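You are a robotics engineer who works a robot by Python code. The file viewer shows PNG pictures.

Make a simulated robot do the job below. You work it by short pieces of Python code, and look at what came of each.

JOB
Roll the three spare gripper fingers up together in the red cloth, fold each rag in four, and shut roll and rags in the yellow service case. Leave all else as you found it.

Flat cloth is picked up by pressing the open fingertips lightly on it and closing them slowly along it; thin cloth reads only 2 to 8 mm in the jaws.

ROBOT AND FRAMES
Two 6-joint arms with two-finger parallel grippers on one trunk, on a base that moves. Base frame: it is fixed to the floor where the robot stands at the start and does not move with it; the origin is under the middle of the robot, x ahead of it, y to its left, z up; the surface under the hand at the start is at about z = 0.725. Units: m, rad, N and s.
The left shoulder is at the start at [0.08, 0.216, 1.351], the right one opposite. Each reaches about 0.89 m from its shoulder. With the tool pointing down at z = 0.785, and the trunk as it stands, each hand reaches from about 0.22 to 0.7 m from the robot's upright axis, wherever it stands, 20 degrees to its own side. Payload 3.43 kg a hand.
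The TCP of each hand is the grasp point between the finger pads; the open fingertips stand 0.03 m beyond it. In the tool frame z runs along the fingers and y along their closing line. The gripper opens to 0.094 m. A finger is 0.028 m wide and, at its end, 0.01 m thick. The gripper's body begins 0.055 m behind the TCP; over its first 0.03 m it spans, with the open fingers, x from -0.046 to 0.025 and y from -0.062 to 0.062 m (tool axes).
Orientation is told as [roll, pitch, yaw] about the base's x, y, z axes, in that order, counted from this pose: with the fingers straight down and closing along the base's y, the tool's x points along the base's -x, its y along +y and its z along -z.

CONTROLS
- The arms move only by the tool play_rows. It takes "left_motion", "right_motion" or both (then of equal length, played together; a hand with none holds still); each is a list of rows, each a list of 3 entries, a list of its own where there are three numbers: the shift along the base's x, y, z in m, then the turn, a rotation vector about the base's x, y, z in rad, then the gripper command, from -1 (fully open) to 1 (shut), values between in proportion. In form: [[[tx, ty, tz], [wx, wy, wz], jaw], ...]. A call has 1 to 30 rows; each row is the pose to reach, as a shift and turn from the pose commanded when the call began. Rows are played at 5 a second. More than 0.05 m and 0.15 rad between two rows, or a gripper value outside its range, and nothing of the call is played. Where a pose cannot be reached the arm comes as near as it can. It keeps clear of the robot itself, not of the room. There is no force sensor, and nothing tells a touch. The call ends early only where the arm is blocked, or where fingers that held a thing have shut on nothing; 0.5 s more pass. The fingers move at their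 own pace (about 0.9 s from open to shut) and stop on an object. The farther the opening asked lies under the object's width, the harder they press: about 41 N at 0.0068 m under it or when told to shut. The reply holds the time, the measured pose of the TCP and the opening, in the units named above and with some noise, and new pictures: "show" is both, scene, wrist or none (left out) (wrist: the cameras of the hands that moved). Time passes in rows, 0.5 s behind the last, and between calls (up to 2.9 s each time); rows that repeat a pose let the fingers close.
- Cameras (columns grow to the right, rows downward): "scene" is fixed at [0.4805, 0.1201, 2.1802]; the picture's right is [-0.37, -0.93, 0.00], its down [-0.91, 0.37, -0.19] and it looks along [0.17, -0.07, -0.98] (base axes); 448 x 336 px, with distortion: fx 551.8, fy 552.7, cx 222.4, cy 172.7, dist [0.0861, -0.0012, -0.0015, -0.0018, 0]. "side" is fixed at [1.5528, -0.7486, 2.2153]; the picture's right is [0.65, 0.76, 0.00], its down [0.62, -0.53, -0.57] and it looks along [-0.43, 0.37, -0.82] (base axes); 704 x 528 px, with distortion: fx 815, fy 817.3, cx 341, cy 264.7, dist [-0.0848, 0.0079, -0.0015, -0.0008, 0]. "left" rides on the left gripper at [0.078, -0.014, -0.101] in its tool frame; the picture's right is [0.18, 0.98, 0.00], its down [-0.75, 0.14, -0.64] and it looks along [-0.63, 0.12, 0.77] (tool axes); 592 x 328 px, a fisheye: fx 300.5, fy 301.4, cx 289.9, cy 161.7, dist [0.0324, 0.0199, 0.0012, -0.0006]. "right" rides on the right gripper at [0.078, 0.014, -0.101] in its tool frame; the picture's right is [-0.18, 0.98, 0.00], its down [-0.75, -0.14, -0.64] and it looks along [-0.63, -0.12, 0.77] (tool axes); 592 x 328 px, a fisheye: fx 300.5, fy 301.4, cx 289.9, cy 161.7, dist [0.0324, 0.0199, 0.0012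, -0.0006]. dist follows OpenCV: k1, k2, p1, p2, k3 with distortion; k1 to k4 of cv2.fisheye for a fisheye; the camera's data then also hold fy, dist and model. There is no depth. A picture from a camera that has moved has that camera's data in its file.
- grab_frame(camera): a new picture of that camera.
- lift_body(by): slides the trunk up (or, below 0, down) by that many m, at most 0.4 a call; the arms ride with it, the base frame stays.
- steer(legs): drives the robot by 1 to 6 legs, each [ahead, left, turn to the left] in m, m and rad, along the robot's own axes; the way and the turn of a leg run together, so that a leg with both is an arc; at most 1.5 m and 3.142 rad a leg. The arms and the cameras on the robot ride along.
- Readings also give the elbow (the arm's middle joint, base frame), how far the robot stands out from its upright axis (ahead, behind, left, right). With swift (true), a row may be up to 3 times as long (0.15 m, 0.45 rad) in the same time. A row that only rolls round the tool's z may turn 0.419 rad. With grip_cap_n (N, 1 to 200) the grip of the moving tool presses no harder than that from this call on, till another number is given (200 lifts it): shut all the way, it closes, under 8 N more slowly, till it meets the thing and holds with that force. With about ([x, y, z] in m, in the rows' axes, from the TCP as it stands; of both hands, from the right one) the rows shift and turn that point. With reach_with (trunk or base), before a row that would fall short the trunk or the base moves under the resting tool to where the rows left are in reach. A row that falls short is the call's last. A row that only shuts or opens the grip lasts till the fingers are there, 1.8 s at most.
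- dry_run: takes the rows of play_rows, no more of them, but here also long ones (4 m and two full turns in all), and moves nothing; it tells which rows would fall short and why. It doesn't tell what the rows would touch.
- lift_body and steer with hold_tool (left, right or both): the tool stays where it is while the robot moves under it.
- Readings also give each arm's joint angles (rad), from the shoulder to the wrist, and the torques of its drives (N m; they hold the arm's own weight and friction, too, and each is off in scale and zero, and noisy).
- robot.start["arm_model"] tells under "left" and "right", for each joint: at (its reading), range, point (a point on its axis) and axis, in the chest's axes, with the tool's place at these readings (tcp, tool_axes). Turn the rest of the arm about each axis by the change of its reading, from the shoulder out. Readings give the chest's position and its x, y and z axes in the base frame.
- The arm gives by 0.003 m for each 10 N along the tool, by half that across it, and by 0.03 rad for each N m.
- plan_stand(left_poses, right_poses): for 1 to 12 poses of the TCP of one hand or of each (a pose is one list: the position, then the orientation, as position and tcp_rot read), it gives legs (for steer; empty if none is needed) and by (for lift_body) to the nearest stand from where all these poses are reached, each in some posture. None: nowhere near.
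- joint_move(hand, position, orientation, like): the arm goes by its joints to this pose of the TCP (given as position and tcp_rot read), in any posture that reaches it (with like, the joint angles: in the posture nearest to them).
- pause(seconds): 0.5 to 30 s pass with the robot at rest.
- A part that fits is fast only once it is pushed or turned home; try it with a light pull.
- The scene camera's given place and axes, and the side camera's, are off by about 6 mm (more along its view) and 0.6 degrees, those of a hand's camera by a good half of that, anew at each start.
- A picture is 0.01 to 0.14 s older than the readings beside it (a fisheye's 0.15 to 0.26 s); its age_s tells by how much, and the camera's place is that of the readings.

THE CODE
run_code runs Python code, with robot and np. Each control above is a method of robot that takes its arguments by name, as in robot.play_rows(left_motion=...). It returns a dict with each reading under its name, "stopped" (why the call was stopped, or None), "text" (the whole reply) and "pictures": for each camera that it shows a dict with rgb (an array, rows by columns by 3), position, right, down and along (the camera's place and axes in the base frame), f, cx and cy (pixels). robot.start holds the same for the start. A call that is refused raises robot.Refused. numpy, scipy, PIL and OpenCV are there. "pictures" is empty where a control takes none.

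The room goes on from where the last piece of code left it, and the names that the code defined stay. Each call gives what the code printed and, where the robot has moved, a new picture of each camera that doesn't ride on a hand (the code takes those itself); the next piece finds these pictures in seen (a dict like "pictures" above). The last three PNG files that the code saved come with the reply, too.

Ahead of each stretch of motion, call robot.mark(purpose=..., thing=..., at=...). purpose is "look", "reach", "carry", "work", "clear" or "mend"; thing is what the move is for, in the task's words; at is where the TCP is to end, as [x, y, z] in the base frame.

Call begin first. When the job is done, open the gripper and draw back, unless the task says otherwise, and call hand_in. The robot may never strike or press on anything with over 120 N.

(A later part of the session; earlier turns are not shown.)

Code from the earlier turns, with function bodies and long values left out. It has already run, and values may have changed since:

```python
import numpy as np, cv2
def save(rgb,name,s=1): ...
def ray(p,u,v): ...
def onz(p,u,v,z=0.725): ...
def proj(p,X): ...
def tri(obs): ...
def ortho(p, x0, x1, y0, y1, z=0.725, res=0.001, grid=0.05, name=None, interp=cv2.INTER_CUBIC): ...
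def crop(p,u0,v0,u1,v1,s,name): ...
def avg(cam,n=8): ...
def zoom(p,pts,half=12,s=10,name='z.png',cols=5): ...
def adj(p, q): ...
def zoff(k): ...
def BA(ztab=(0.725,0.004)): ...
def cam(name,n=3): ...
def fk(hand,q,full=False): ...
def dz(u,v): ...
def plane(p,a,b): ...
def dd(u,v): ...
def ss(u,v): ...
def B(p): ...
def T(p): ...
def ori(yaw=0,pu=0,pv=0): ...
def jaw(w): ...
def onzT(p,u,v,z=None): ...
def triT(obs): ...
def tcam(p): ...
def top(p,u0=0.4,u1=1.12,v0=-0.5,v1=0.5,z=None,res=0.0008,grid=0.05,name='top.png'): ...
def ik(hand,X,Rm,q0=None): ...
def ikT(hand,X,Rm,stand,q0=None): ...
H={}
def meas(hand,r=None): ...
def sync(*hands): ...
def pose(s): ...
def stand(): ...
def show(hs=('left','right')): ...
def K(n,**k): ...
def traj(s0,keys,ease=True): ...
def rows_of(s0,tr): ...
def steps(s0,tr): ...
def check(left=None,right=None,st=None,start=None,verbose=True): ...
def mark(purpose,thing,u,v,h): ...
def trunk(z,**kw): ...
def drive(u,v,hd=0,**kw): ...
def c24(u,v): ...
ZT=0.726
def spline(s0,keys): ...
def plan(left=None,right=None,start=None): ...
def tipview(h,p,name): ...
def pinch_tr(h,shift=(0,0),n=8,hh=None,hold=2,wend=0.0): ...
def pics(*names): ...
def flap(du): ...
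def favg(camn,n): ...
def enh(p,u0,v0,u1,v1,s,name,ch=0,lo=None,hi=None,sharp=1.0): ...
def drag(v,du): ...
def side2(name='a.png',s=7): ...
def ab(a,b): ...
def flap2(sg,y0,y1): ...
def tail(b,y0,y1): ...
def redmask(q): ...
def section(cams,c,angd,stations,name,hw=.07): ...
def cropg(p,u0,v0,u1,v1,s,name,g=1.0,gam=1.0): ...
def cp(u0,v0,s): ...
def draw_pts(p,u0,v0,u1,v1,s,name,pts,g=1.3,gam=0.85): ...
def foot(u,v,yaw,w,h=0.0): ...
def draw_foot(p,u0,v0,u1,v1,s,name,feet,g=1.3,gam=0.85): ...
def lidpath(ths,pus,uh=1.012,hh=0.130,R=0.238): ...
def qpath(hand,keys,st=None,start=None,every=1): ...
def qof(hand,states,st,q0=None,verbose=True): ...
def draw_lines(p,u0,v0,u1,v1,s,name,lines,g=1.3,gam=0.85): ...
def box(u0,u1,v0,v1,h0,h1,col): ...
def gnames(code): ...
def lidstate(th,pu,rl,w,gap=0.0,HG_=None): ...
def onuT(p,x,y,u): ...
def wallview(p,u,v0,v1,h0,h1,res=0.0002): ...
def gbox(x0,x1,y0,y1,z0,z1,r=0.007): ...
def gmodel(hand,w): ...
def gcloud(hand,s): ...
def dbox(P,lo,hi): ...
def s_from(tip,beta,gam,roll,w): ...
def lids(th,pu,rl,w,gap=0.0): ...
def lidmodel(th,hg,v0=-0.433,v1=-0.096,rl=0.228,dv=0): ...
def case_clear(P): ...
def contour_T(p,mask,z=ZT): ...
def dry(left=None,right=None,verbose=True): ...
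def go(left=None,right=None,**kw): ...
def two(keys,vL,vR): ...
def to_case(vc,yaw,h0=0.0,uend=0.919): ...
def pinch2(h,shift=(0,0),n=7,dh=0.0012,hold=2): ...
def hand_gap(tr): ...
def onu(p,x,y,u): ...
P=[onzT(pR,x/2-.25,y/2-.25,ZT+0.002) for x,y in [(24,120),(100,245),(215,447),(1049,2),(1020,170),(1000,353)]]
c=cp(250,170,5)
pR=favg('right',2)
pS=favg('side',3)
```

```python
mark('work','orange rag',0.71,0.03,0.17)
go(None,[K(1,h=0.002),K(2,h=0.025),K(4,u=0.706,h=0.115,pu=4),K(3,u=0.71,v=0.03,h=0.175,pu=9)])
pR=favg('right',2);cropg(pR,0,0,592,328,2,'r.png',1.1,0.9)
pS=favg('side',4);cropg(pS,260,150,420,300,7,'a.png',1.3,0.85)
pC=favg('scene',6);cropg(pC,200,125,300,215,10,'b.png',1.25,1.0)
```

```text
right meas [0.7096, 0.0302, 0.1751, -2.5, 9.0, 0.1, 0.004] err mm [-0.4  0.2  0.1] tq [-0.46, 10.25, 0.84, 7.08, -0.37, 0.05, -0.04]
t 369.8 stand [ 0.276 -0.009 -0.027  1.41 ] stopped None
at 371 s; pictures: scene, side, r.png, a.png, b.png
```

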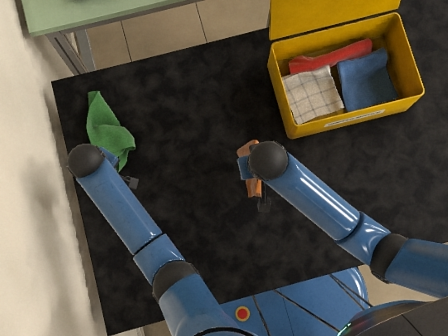

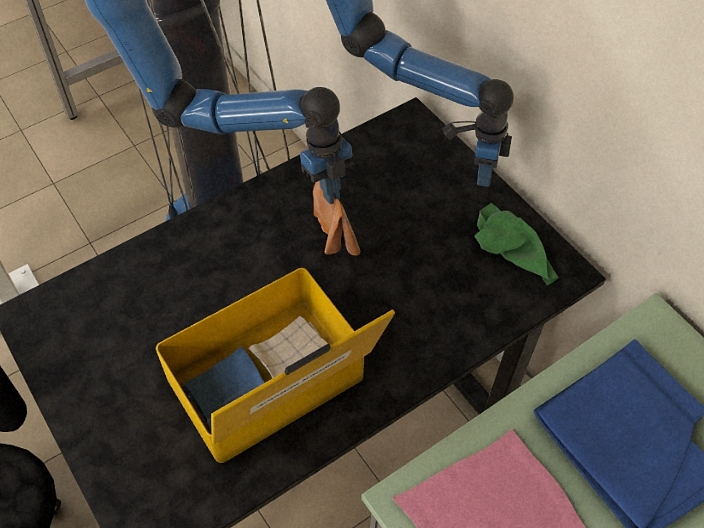

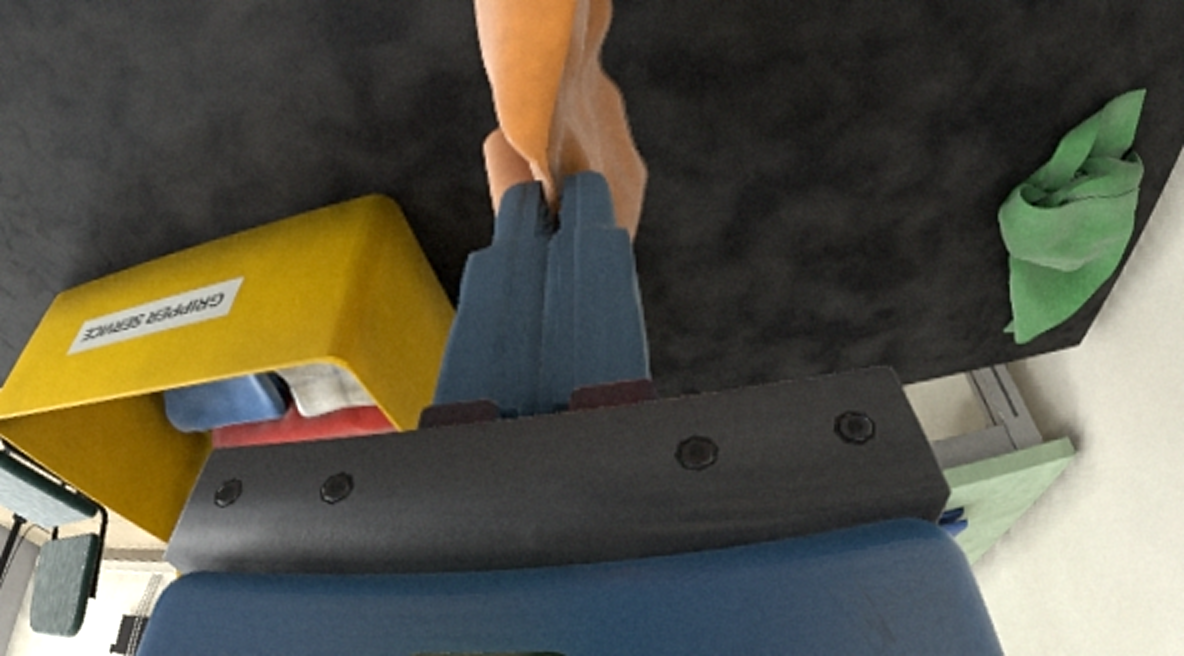

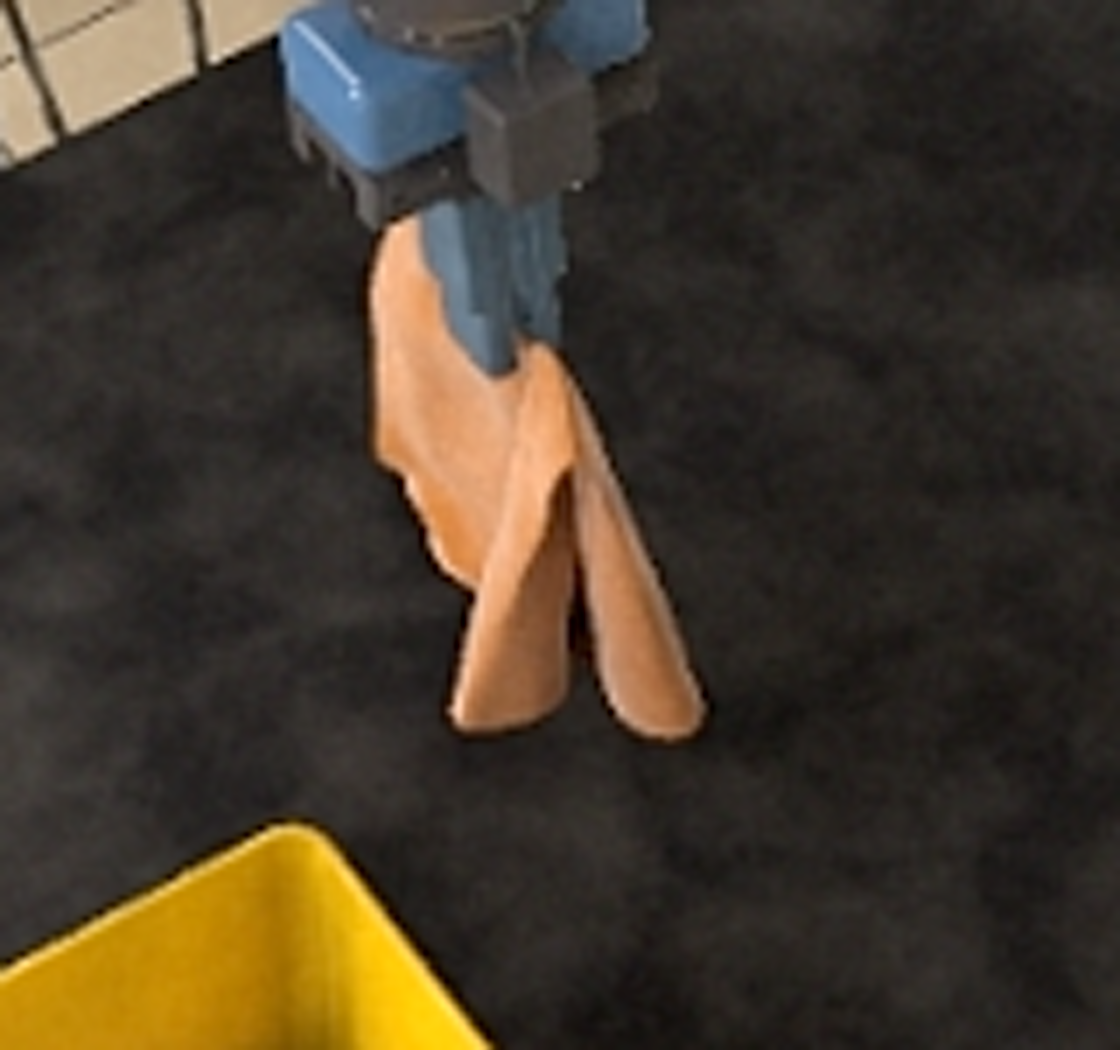

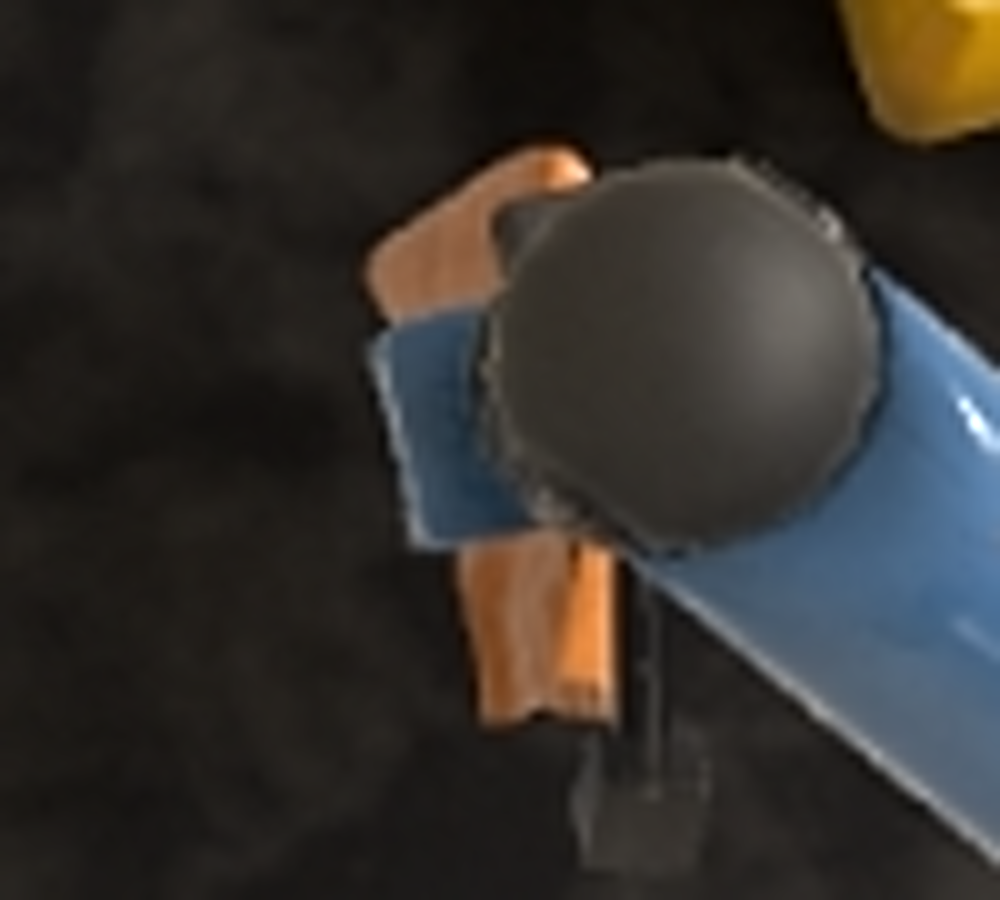

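```python
A=[K(4,u=0.745,v=-0.05,h=0.275,yaw=28,pu=19),K(5,u=0.81,v=-0.16,h=0.295,yaw=68,pu=21),K(3,u=0.838,v=-0.188,h=0.27,yaw=90,pu=18),K(2,u=0.828,h=0.21,pu=11),K(2,u=0.797,h=0.168,pu=5),K(2,u=0.797,h=0.142,pu=3)]
Bk=[K(1,u=0.812,h=0.128,pu=3),K(1,u=0.827,h=0.117,pu=4),K(2,u=0.864,h=0.103,pu=7),K(2,u=0.902,h=0.082,pu=11),K(2,u=0.93,h=0.06,pu=15),K(2,u=0.94,h=0.046,pu=17)]
print(check(None,A+Bk),dry(None,A))
tr,n=plan(None,A+Bk)
cl=[float(round(min(case_clear(np.vstack(gcloud('right',s))),1),3)) for s in tr['right']];print(cl)
print(robot.dry_run(right_motion=rows_of(H['right'],tr['right'][2:]))['text'][:300])
```

```text
right rows 31 step 0.035 0.146 unreach [] 0.0 elbowq 0.73..2.12 wristq -1.94 roll -1.50..0.57 elbow zmin 1.06 vmax -0.17
dry: every row is in reach
True True
[0.136, 0.138, 0.146, 0.152, 0.152, 0.152, 0.153, 0.155, 0.157, 0.158, 0.156, 0.151, 0.142, 0.124, 0.093, 0.068, 0.046, 0.031, 0.02, 0.009, 0.008, 0.014, 0.028, 0.042, 0.045, 0.043, 0.045, 0.04, 0.038, 0.038, 0.038]
every row is in reach
at 371 s; pictures: scene, side
```

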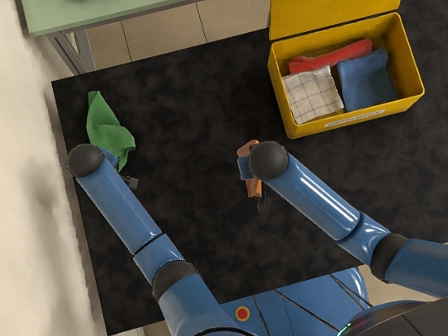

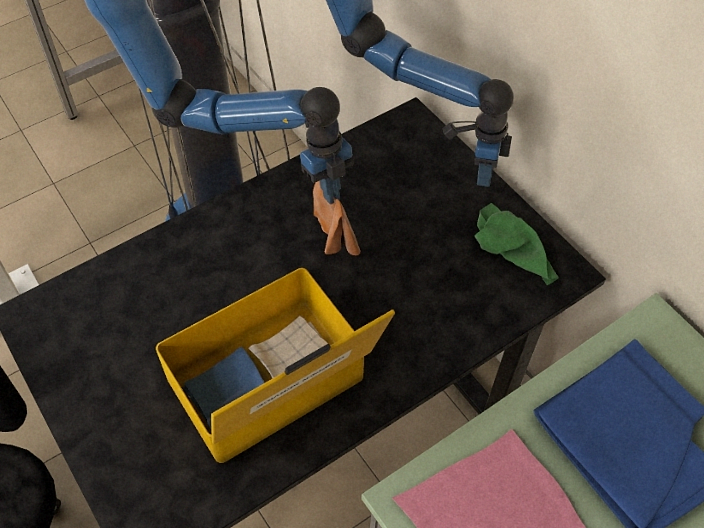

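```python
A=[K(4,u=0.745,v=-0.05,h=0.275,yaw=28,pu=19),K(5,u=0.82,v=-0.165,h=0.295,yaw=68,pu=21),K(3,u=0.856,v=-0.19,h=0.272,yaw=90,pu=18),K(2,u=0.845,h=0.215,pu=11),K(2,u=0.80,h=0.17,pu=5),K(2,u=0.797,h=0.143,pu=3)]
mark('carry','orange rag',0.94,-0.19,0.046)
go(None,A)
pS=favg('side',8);cropg(pS,200,250,360,400,7,'a.png',1.3,0.9)
pR=favg('right',4);cropg(pR,0,0,592,328,2,'r.png',1.1,0.95)
```

```text
right meas [0.7966, -0.1898, 0.1429, 90.2, 2.7, -0.1, 0.0037] err mm [-0.4  0.2 -0.1] tq [0.36, 11.26, 0.87, 7.17, -0.17, -0.05, -0.13]
t 375.9 stand [ 0.276 -0.009 -0.027  1.41 ] stopped None
at 376 s; pictures: scene, side, a.png, r.png
```

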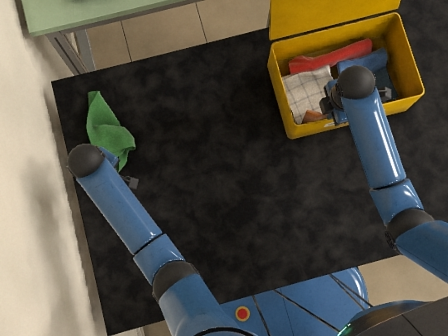

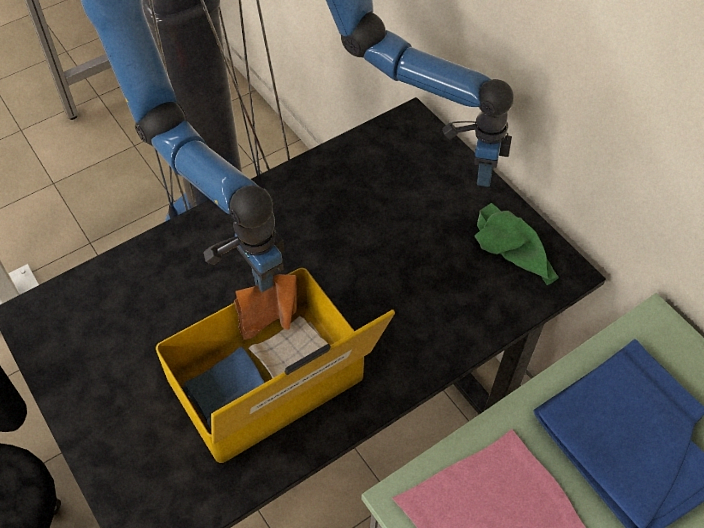

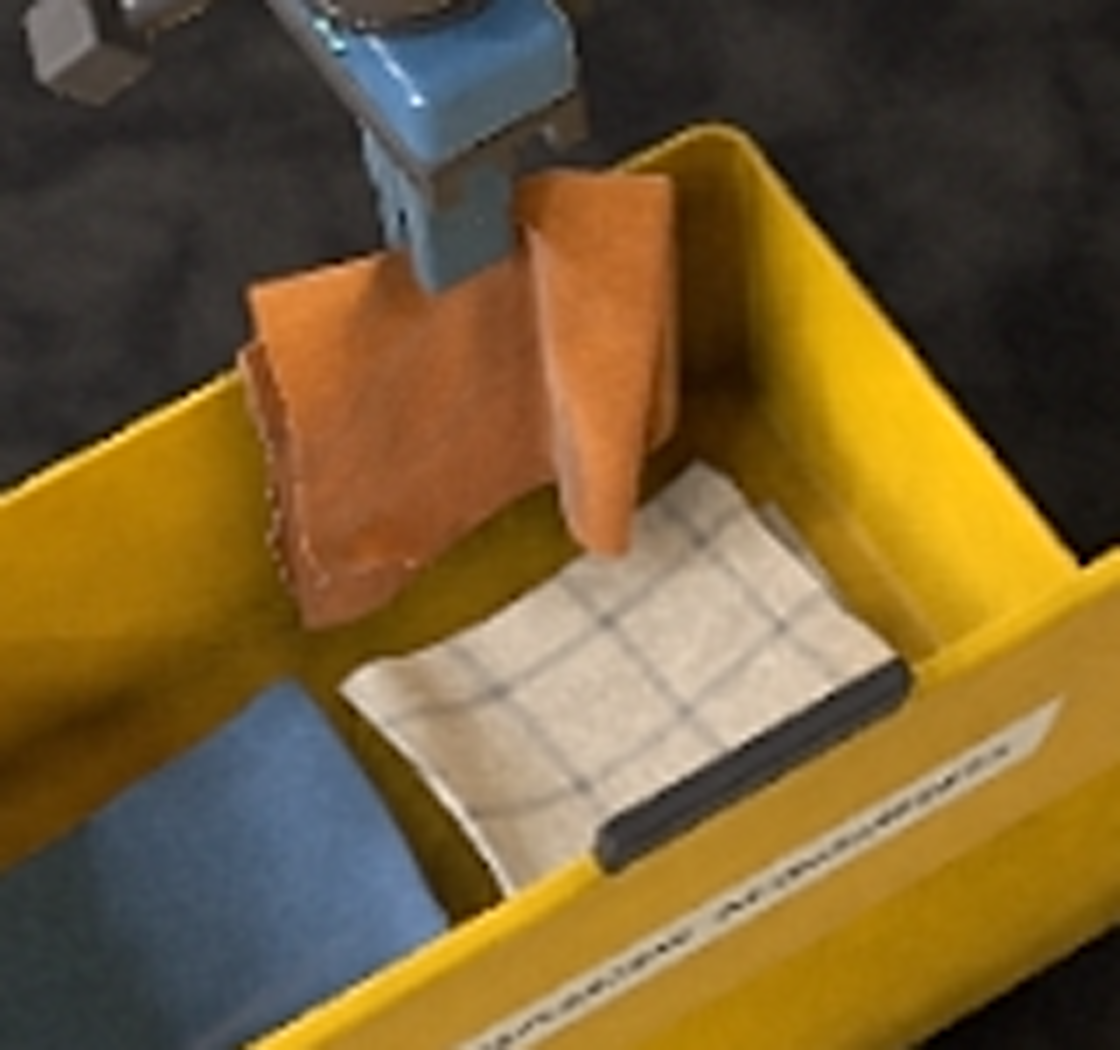

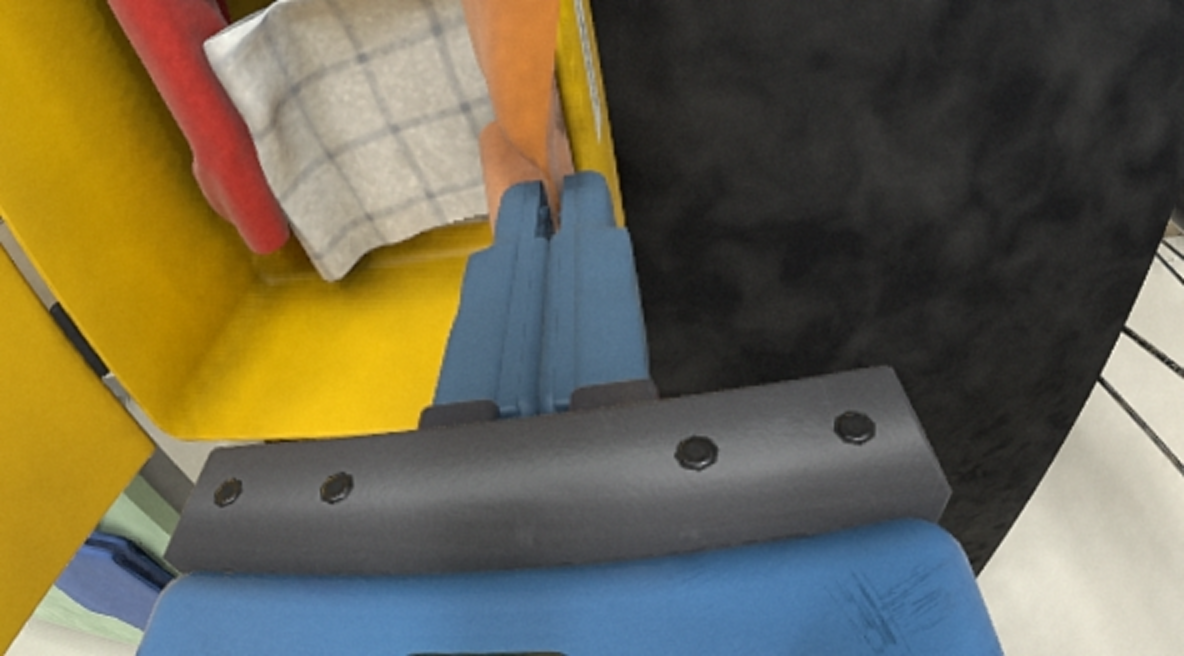

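```python
Bk=[K(1,u=0.798,v=-0.178,h=0.141),K(1,u=0.812,v=-0.178,h=0.128,pu=3),K(1,u=0.827,v=-0.18,h=0.116,pu=4),K(2,u=0.864,v=-0.187,h=0.10,pu=7),K(2,u=0.902,v=-0.194,h=0.08,pu=11),K(2,u=0.93,v=-0.198,h=0.06,pu=15),K(2,u=0.941,v=-0.199,h=0.047,pu=17)]
tr,n=plan(None,Bk)
cl=[float(round(min(case_clear(np.vstack(gcloud('right',s))),1),3)) for s in tr['right']];print(cl)
assert min(cl)>0.004
go(None,Bk)
pR=favg('right',6);cropg(pR,0,0,592,328,2,'r.png',1.1,0.95)
pS=favg('side',8);cropg(pS,200,250,360,400,7,'a.png',1.3,0.9)
pC=favg('scene',10);cropg(pC,270,45,360,130,12,'b.png',1.25,0.95)
```

```text
[0.008, 0.008, 0.015, 0.032, 0.045, 0.041, 0.044, 0.049, 0.048, 0.047, 0.043]
right meas [0.9406, -0.1986, 0.0465, 90.2, 16.8, 0.1, 0.003] err mm [-0.4  0.4 -0.5] tq [0.24, 16.2, 0.74, 6.76, -0.21, 0.31, -0.14]
t 379.4 stand [ 0.276 -0.009 -0.027  1.41 ] stopped None
at 379 s; pictures: scene, side, r.png, a.png, b.png
```

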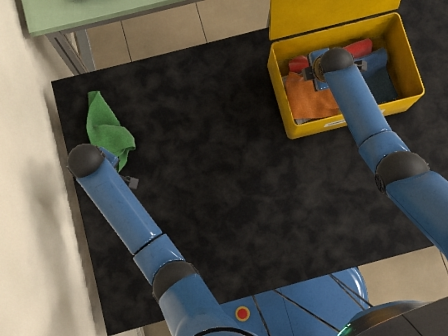

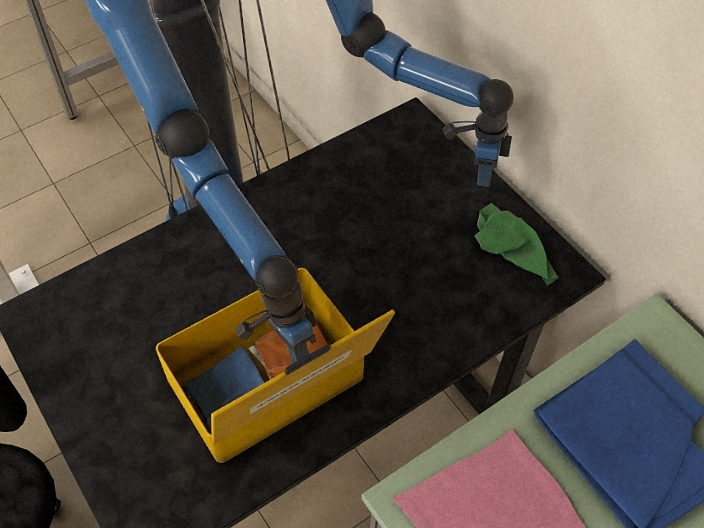

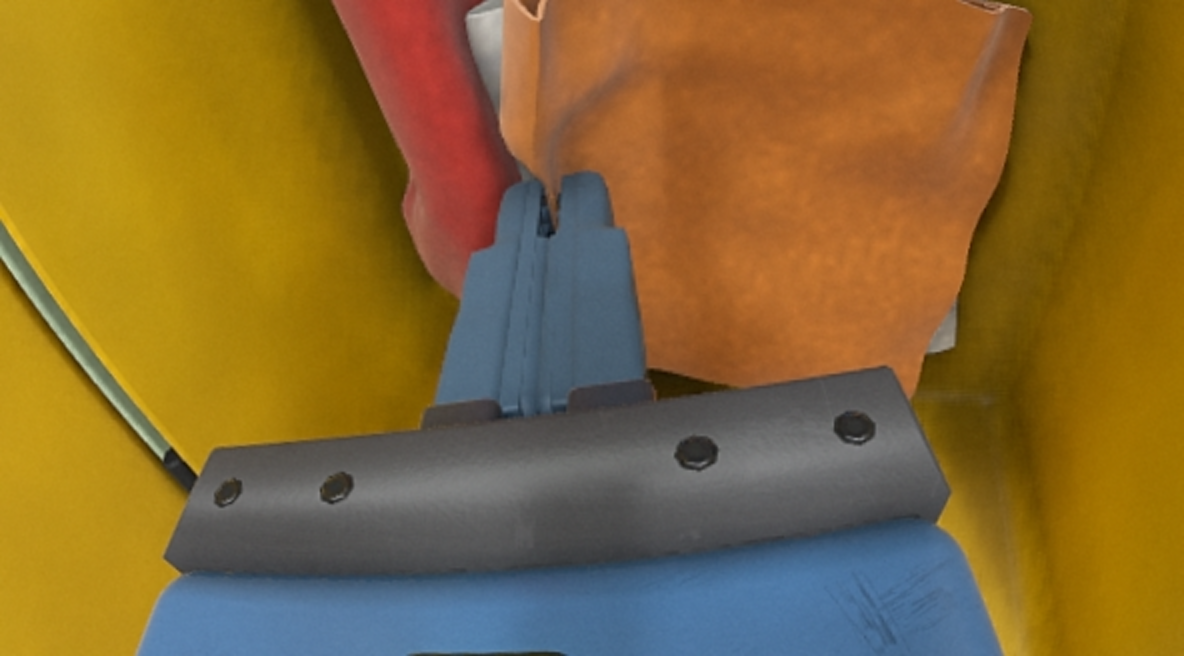

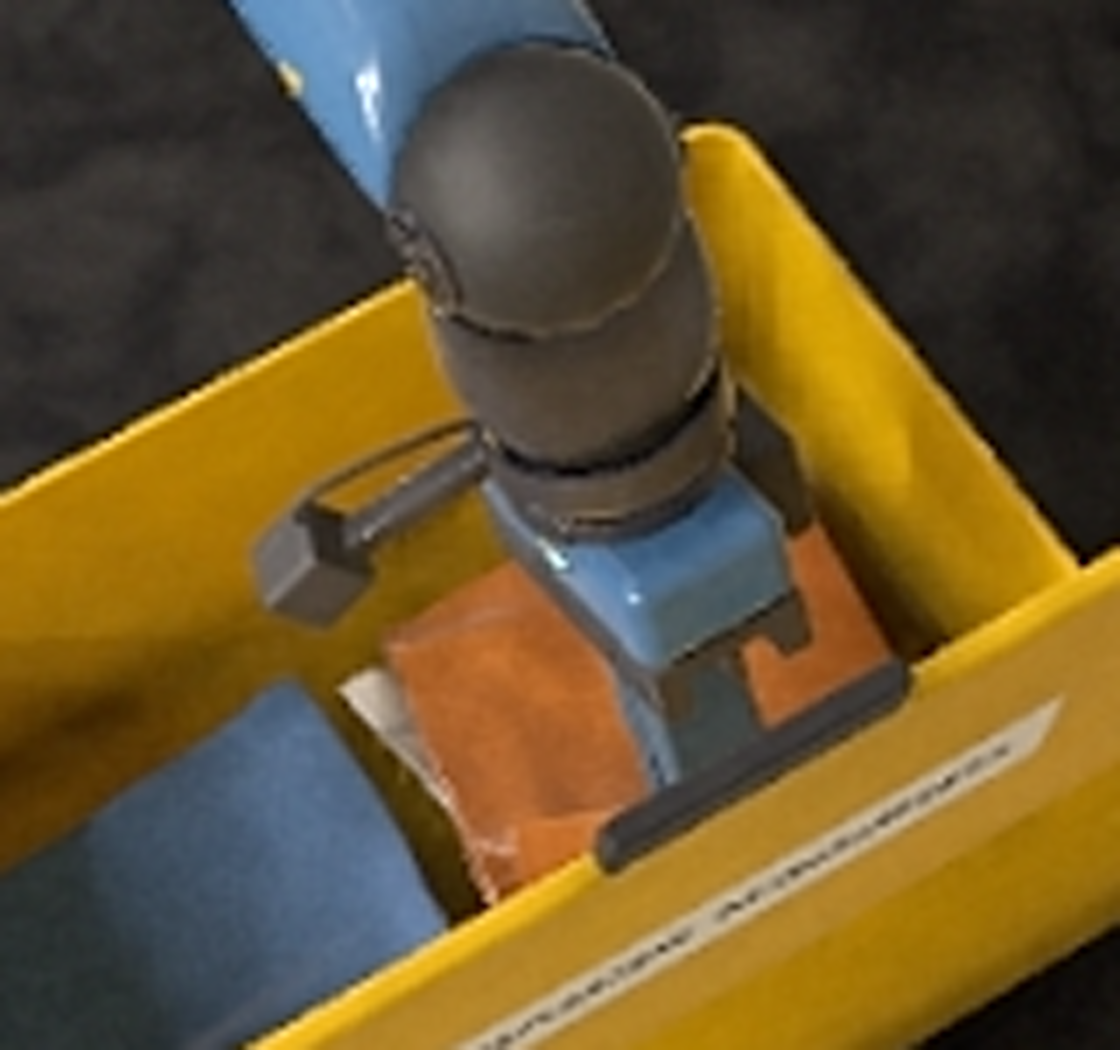

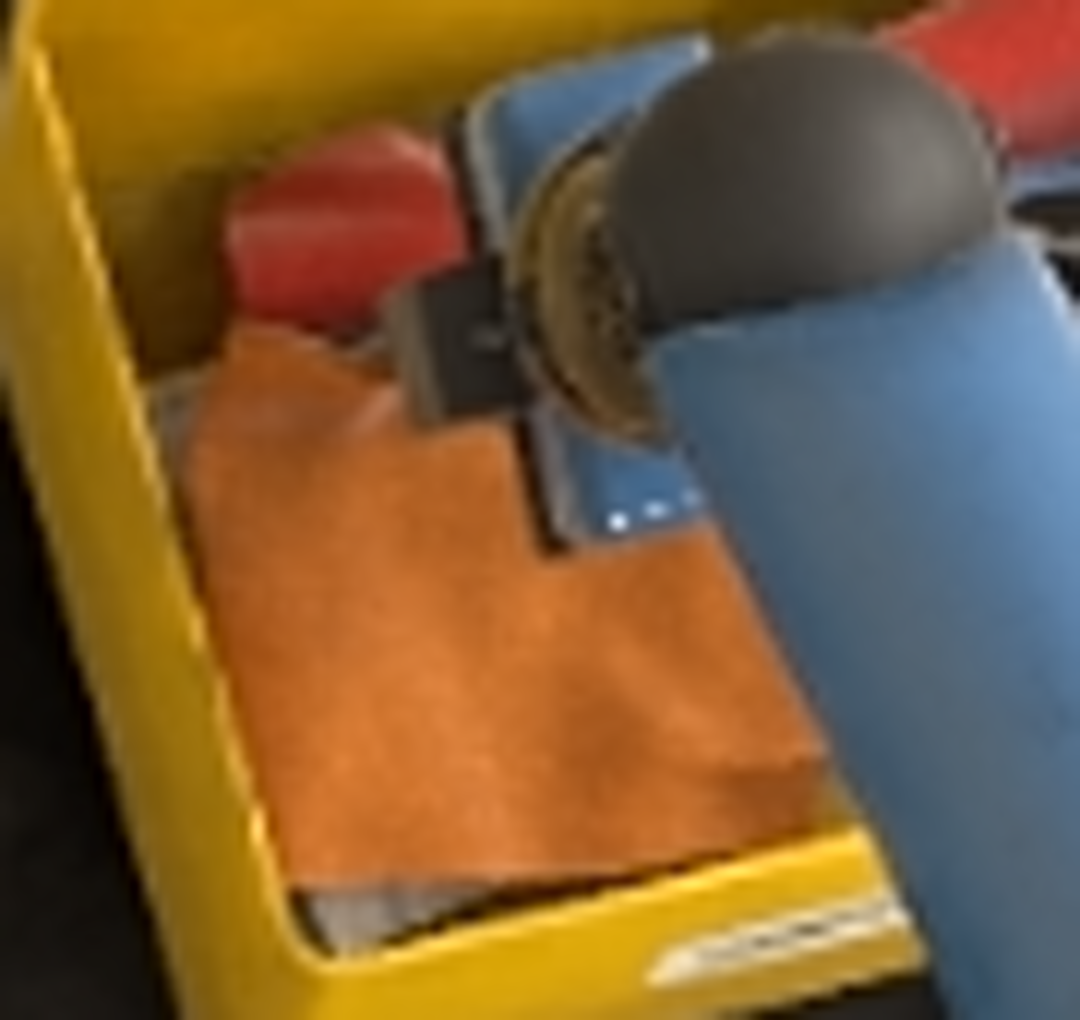

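```python
Rk=[K(2,u=0.938,w=0.02),K(2,u=0.946,h=0.062),K(3,u=0.90,v=-0.19,h=0.125,yaw=82,pu=12,w=0.024)]
print(check(None,Rk))
mark('clear','orange rag',0.90,-0.19,0.125)
go(None,Rk)
pR=favg('right',6);cropg(pR,0,0,592,328,2,'r.png',1.1,0.95)
pS=favg('side',10);cropg(pS,200,270,360,400,7,'a.png',1.3,0.9)
pC=favg('scene',10);cropg(pC,270,45,360,130,12,'b.png',1.25,0.95)
```

```text
right rows 7 step 0.033 0.074 unreach [] 0.0 elbowq 0.75..1.25 wristq -1.44 roll -1.52..-1.36 elbow zmin 1.09 vmax -0.21
True
right meas [0.8993, -0.1896, 0.1253, 82.1, 12.0, -0.1, 0.024] err mm [-0.7  0.4  0.3] tq [0.29, 14.63, 0.72, 6.67, -0.15, 0.14, -0.08]
t 381.2 stand [ 0.276 -0.009 -0.027  1.41 ] stopped None
at 381 s; pictures: scene, side, r.png, a.png, b.png
```

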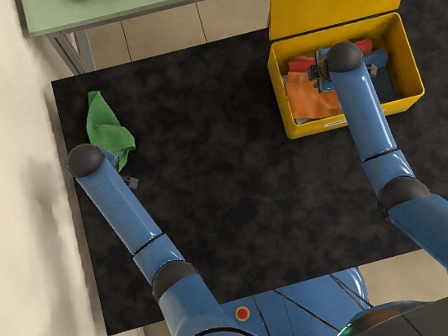

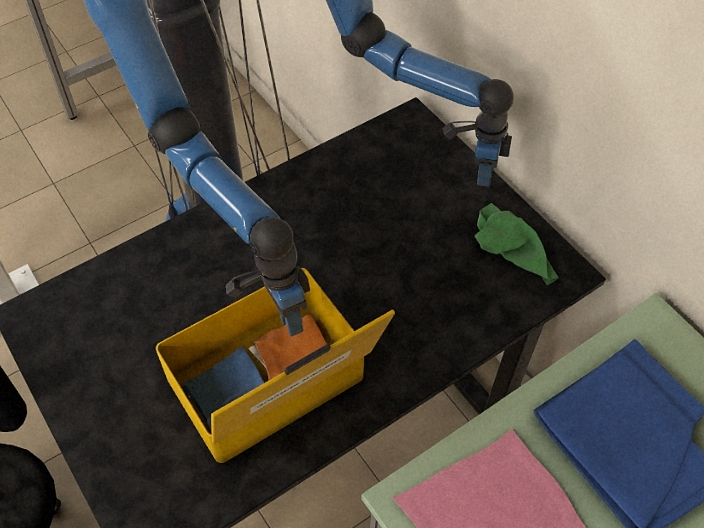

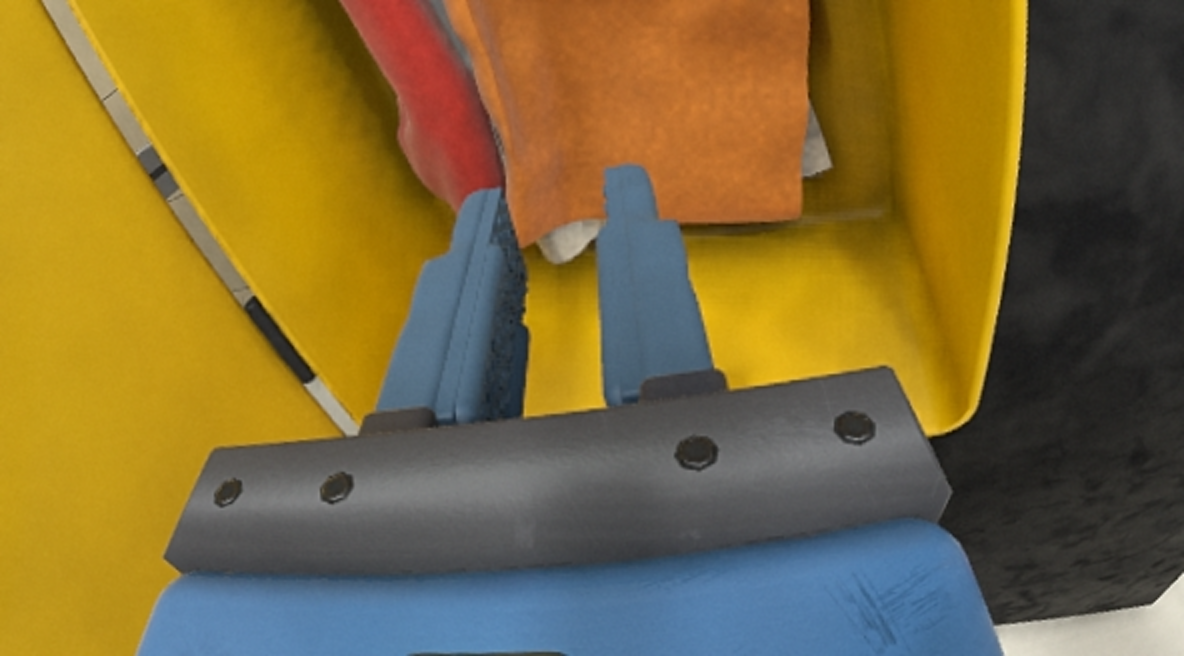

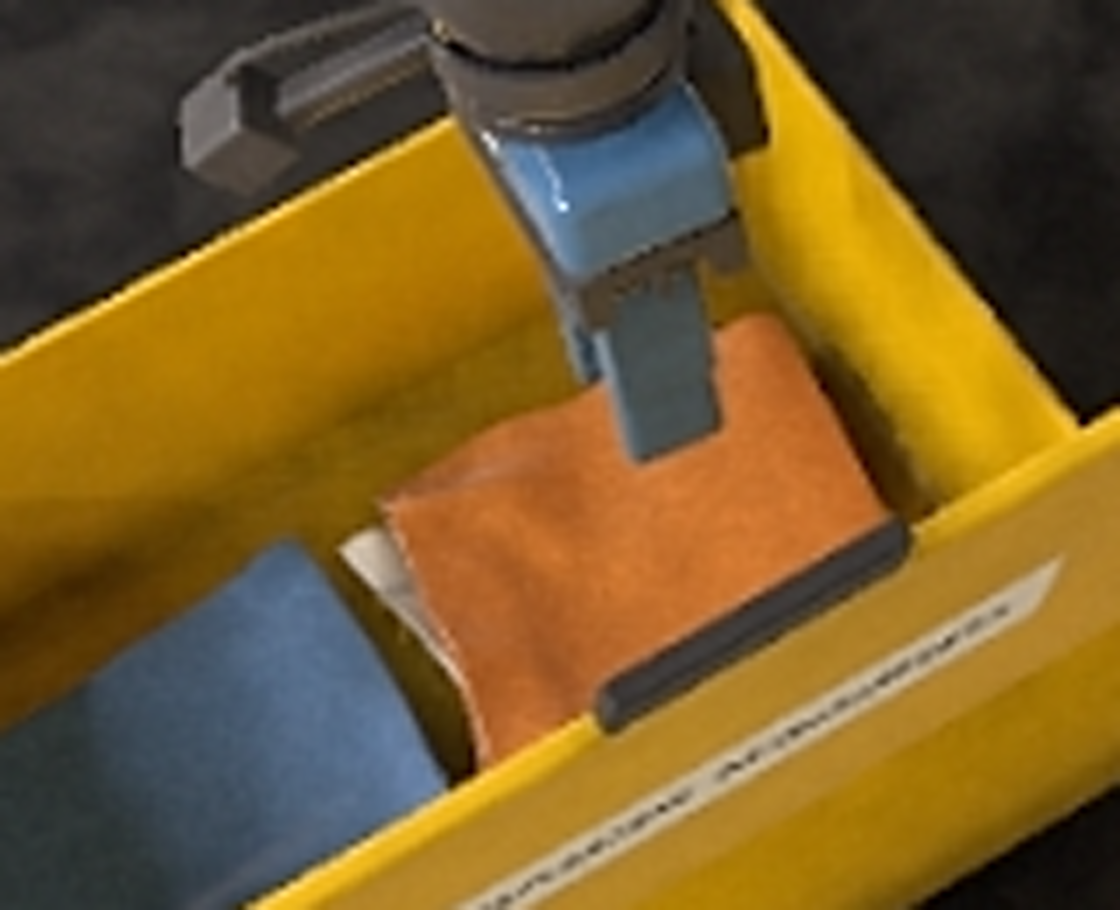

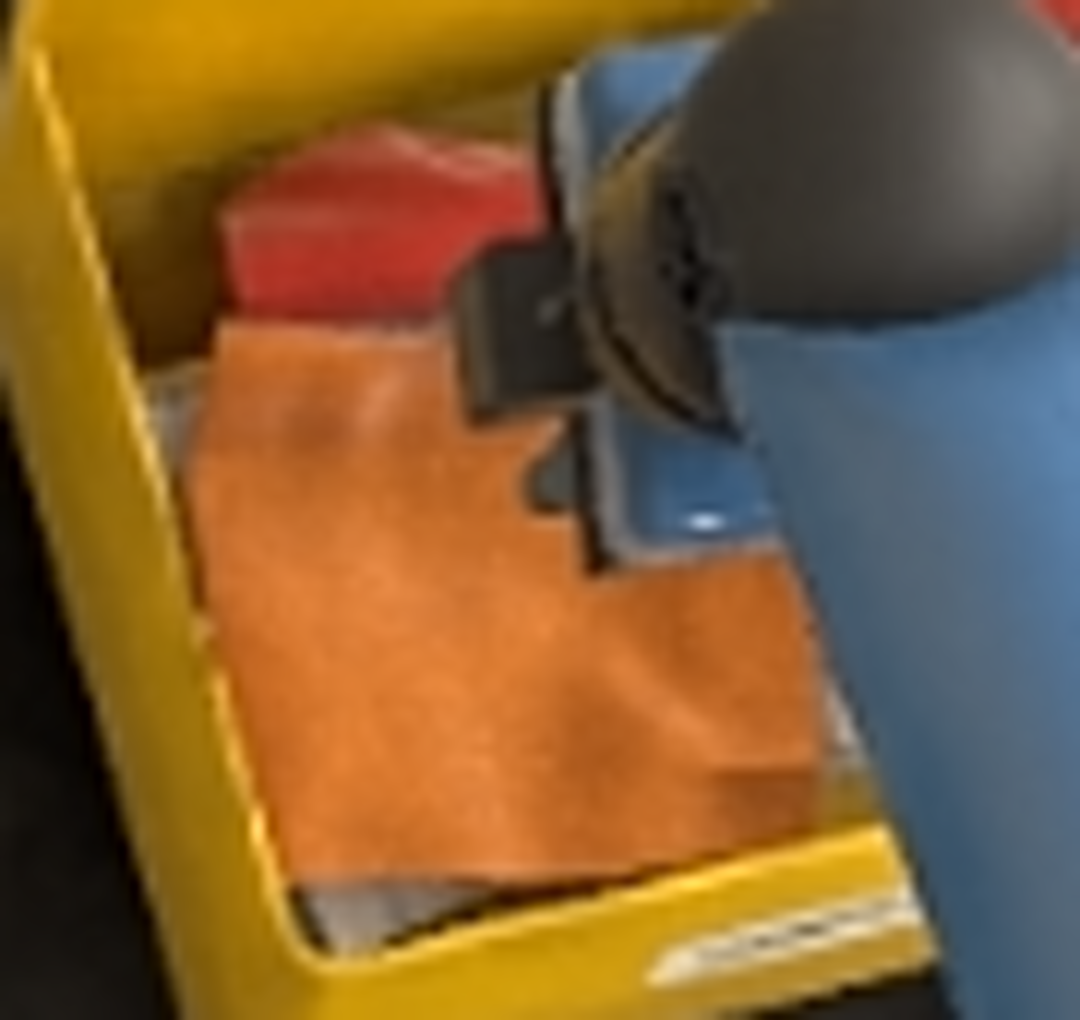

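```python
a=cp(200,270,7);b=cp(270,45,12);r_=lambda x,y:(x/2-.25,y/2-.25)
for nm,obs in [('near-left',[(pR,*r_(802,218)),(pS,*a(765,312)),(pC,*b(285,887))]),('far-left',[(pR,*r_(520,247)),(pC,*b(222,323))]),('checked corner',[(pR,*r_(832,167)),(pC,*b(335,955))])]:
    r=triT(obs);print(nm,np.round(r[0]-[0,0,ZT],3),r[1])
print(np.round(triT([(pS,*a(385,503)),(pC,*b(825,768))])[0]-[0,0,ZT],3))
```

```text
near-left [ 0.838 -0.118  0.031] [0.0016, 0.0024, 0.0022]
far-left [ 0.957 -0.138  0.053] [0.0021, 0.0021]
checked corner [ 0.822 -0.13   0.016] [0.0012, 0.0012]
[ 0.832 -0.245  0.029]
at 381 s; pictures: none, as the robot has not moved
```

```python
pL=favg('left',8);cropg(pL,130,20,430,220,4,'l.png',1.3,0.95)
b=cp(70,82,10);pC0=pC
pC=favg('scene',6)
E0=onzT(pC,*b(325,1003),ZT+0.002)[:2];E1=onzT(pC,*b(285,815),ZT+0.002)[:2];E2=onzT(pC,*b(440,950),ZT+0.002)[:2]
e1=(E1-E0)/np.linalg.norm(E1-E0);e2=(E2-E0)/np.linalg.norm(E2-E0);dg=(e1+e2)/np.linalg.norm(e1+e2);print(E0,e1,e2,dg,np.degrees(np.arctan2(dg[0],-dg[1])))
cG=E0+0.022*dg
draw_foot(pL,130,20,430,220,4,'l.png',[(cG[0],cG[1],np.degrees(np.arctan2(dg[0],-dg[1])),0.027,0.001)],1.3,0.95)
qof('left',[[cG[0],cG[1],0,50,0,0,0.027]],stand())
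```

```text
[0.80928557 0.41406165] [ 0.99981371 -0.0193015 ] [ 0.18357461 -0.98300578] [ 0.76307501 -0.64630994] 49.736038752267135
[ 0.826  0.4    0.    50.     0.     0.   ] q [ 0.39  0.63  0.47 -0.   -1.1   0.48] e0.000 el [0.58 0.3  1.14] wr [0.83 0.4  0.96]
at 381 s; pictures: l.png
```

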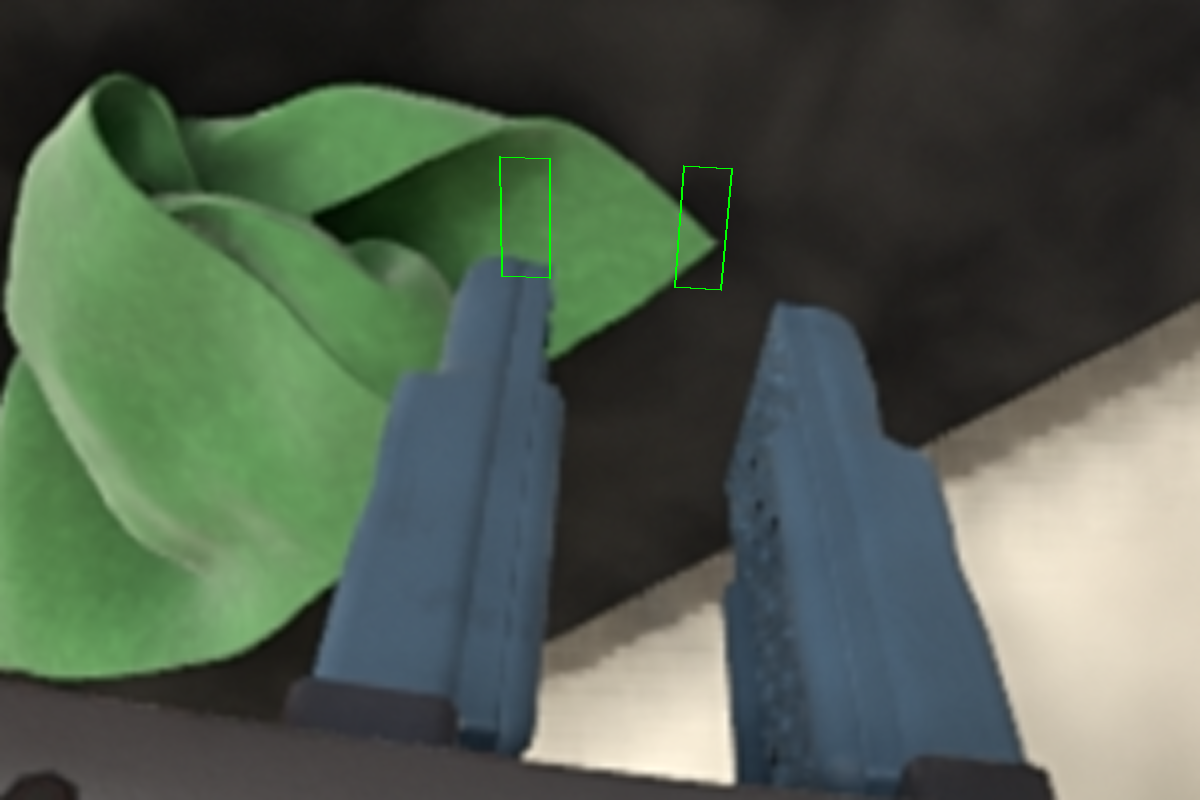

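```python
E0h=onzT(pL,*cp(130,20,4)(718,243),ZT+0.001)[:2];print(E0h)
cG=(E0h+E0)/2+0.0215*dg+0.001*np.array([-dg[1],dg[0]]);print(cG)
Lk=[K(5,u=cG[0]-0.002,v=cG[1]+0.002,h=0.025,yaw=50,pu=0,pv=0,w=0.026),K(2,u=cG[0],v=cG[1],h=0.005),K(2,h=-0.002)]
Rk=[K(2,u=0.85,v=-0.185,h=0.165,yaw=78,pu=12),K(3,u=0.765,v=-0.175,h=0.165,yaw=72,pu=11),K(4,u=0.68,v=-0.16,h=0.11,yaw=65,pu=8)]
print(check(Lk,Rk),dry(Lk,Rk))
tr,n=plan(Lk,Rk)
cl=[float(round(min(case_clear(np.vstack(gcloud('right',s))),1),3)) for s in tr['right']];print(cl)
assert min(cl)>0.02
mark('reach','green rag',cG[0],cG[1],-0.002)
go(Lk,Rk)
pL=favg('left',3);cropg(pL,130,20,430,220,4,'l0.png',1.3,0.95)
go(pinch2('left',tuple(0.008*dg),n=5,dh=0.0006),None)
pL=favg('left',3);cropg(pL,130,20,430,220,4,'l.png',1.3,0.95)
```

```text
[0.81128198 0.41620097]
[0.8273362  0.40199872]
left rows 9 step 0.018 0.042 unreach [] 0.0 elbowq 0.40..1.25 wristq -1.53 roll 0.36..0.48 elbow zmin 1.08 vmax 0.30
right rows 9 step 0.033 0.039 unreach [] 0.0 elbowq 1.42..1.92 wristq -1.72 roll -1.32..-0.92 elbow zmin 1.05 vmax -0.21
dry: every row is in reach
True True
[0.057, 0.043, 0.028, 0.031, 0.037, 0.037, 0.049, 0.066, 0.078]
left meas [0.8279, 0.4026, 0.0004, 50.0, 0.2, 0.0, 0.0262] err mm [0.5 0.6 2.4] tq [-0.19, 14.77, -0.03, 4.85, 0.04, 0.19, 0.04]
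right meas [0.6795, -0.1607, 0.1096, 65.0, 8.0, 0.0, 0.024] err mm [-0.5 -0.7 -0.4] tq [0.55, 5.26, 0.67, 6.73, -0.15, 0.0, -0.15]
t 383.6 stand [ 0.275 -0.01  -0.021  1.41 ] stopped None
left meas [0.8341, 0.3983, 0.0005, 50.1, 0.5, 0.1, 0.0] err mm [0.6 1.4 1.9] tq [-0.46, 15.08, -0.03, 3.8, 0.11, 0.04, 0.01]
t 385.0 stand [ 0.275 -0.01  -0.027  1.41 ] stopped None
at 385 s; pictures: scene, side, l0.png, l.png
```

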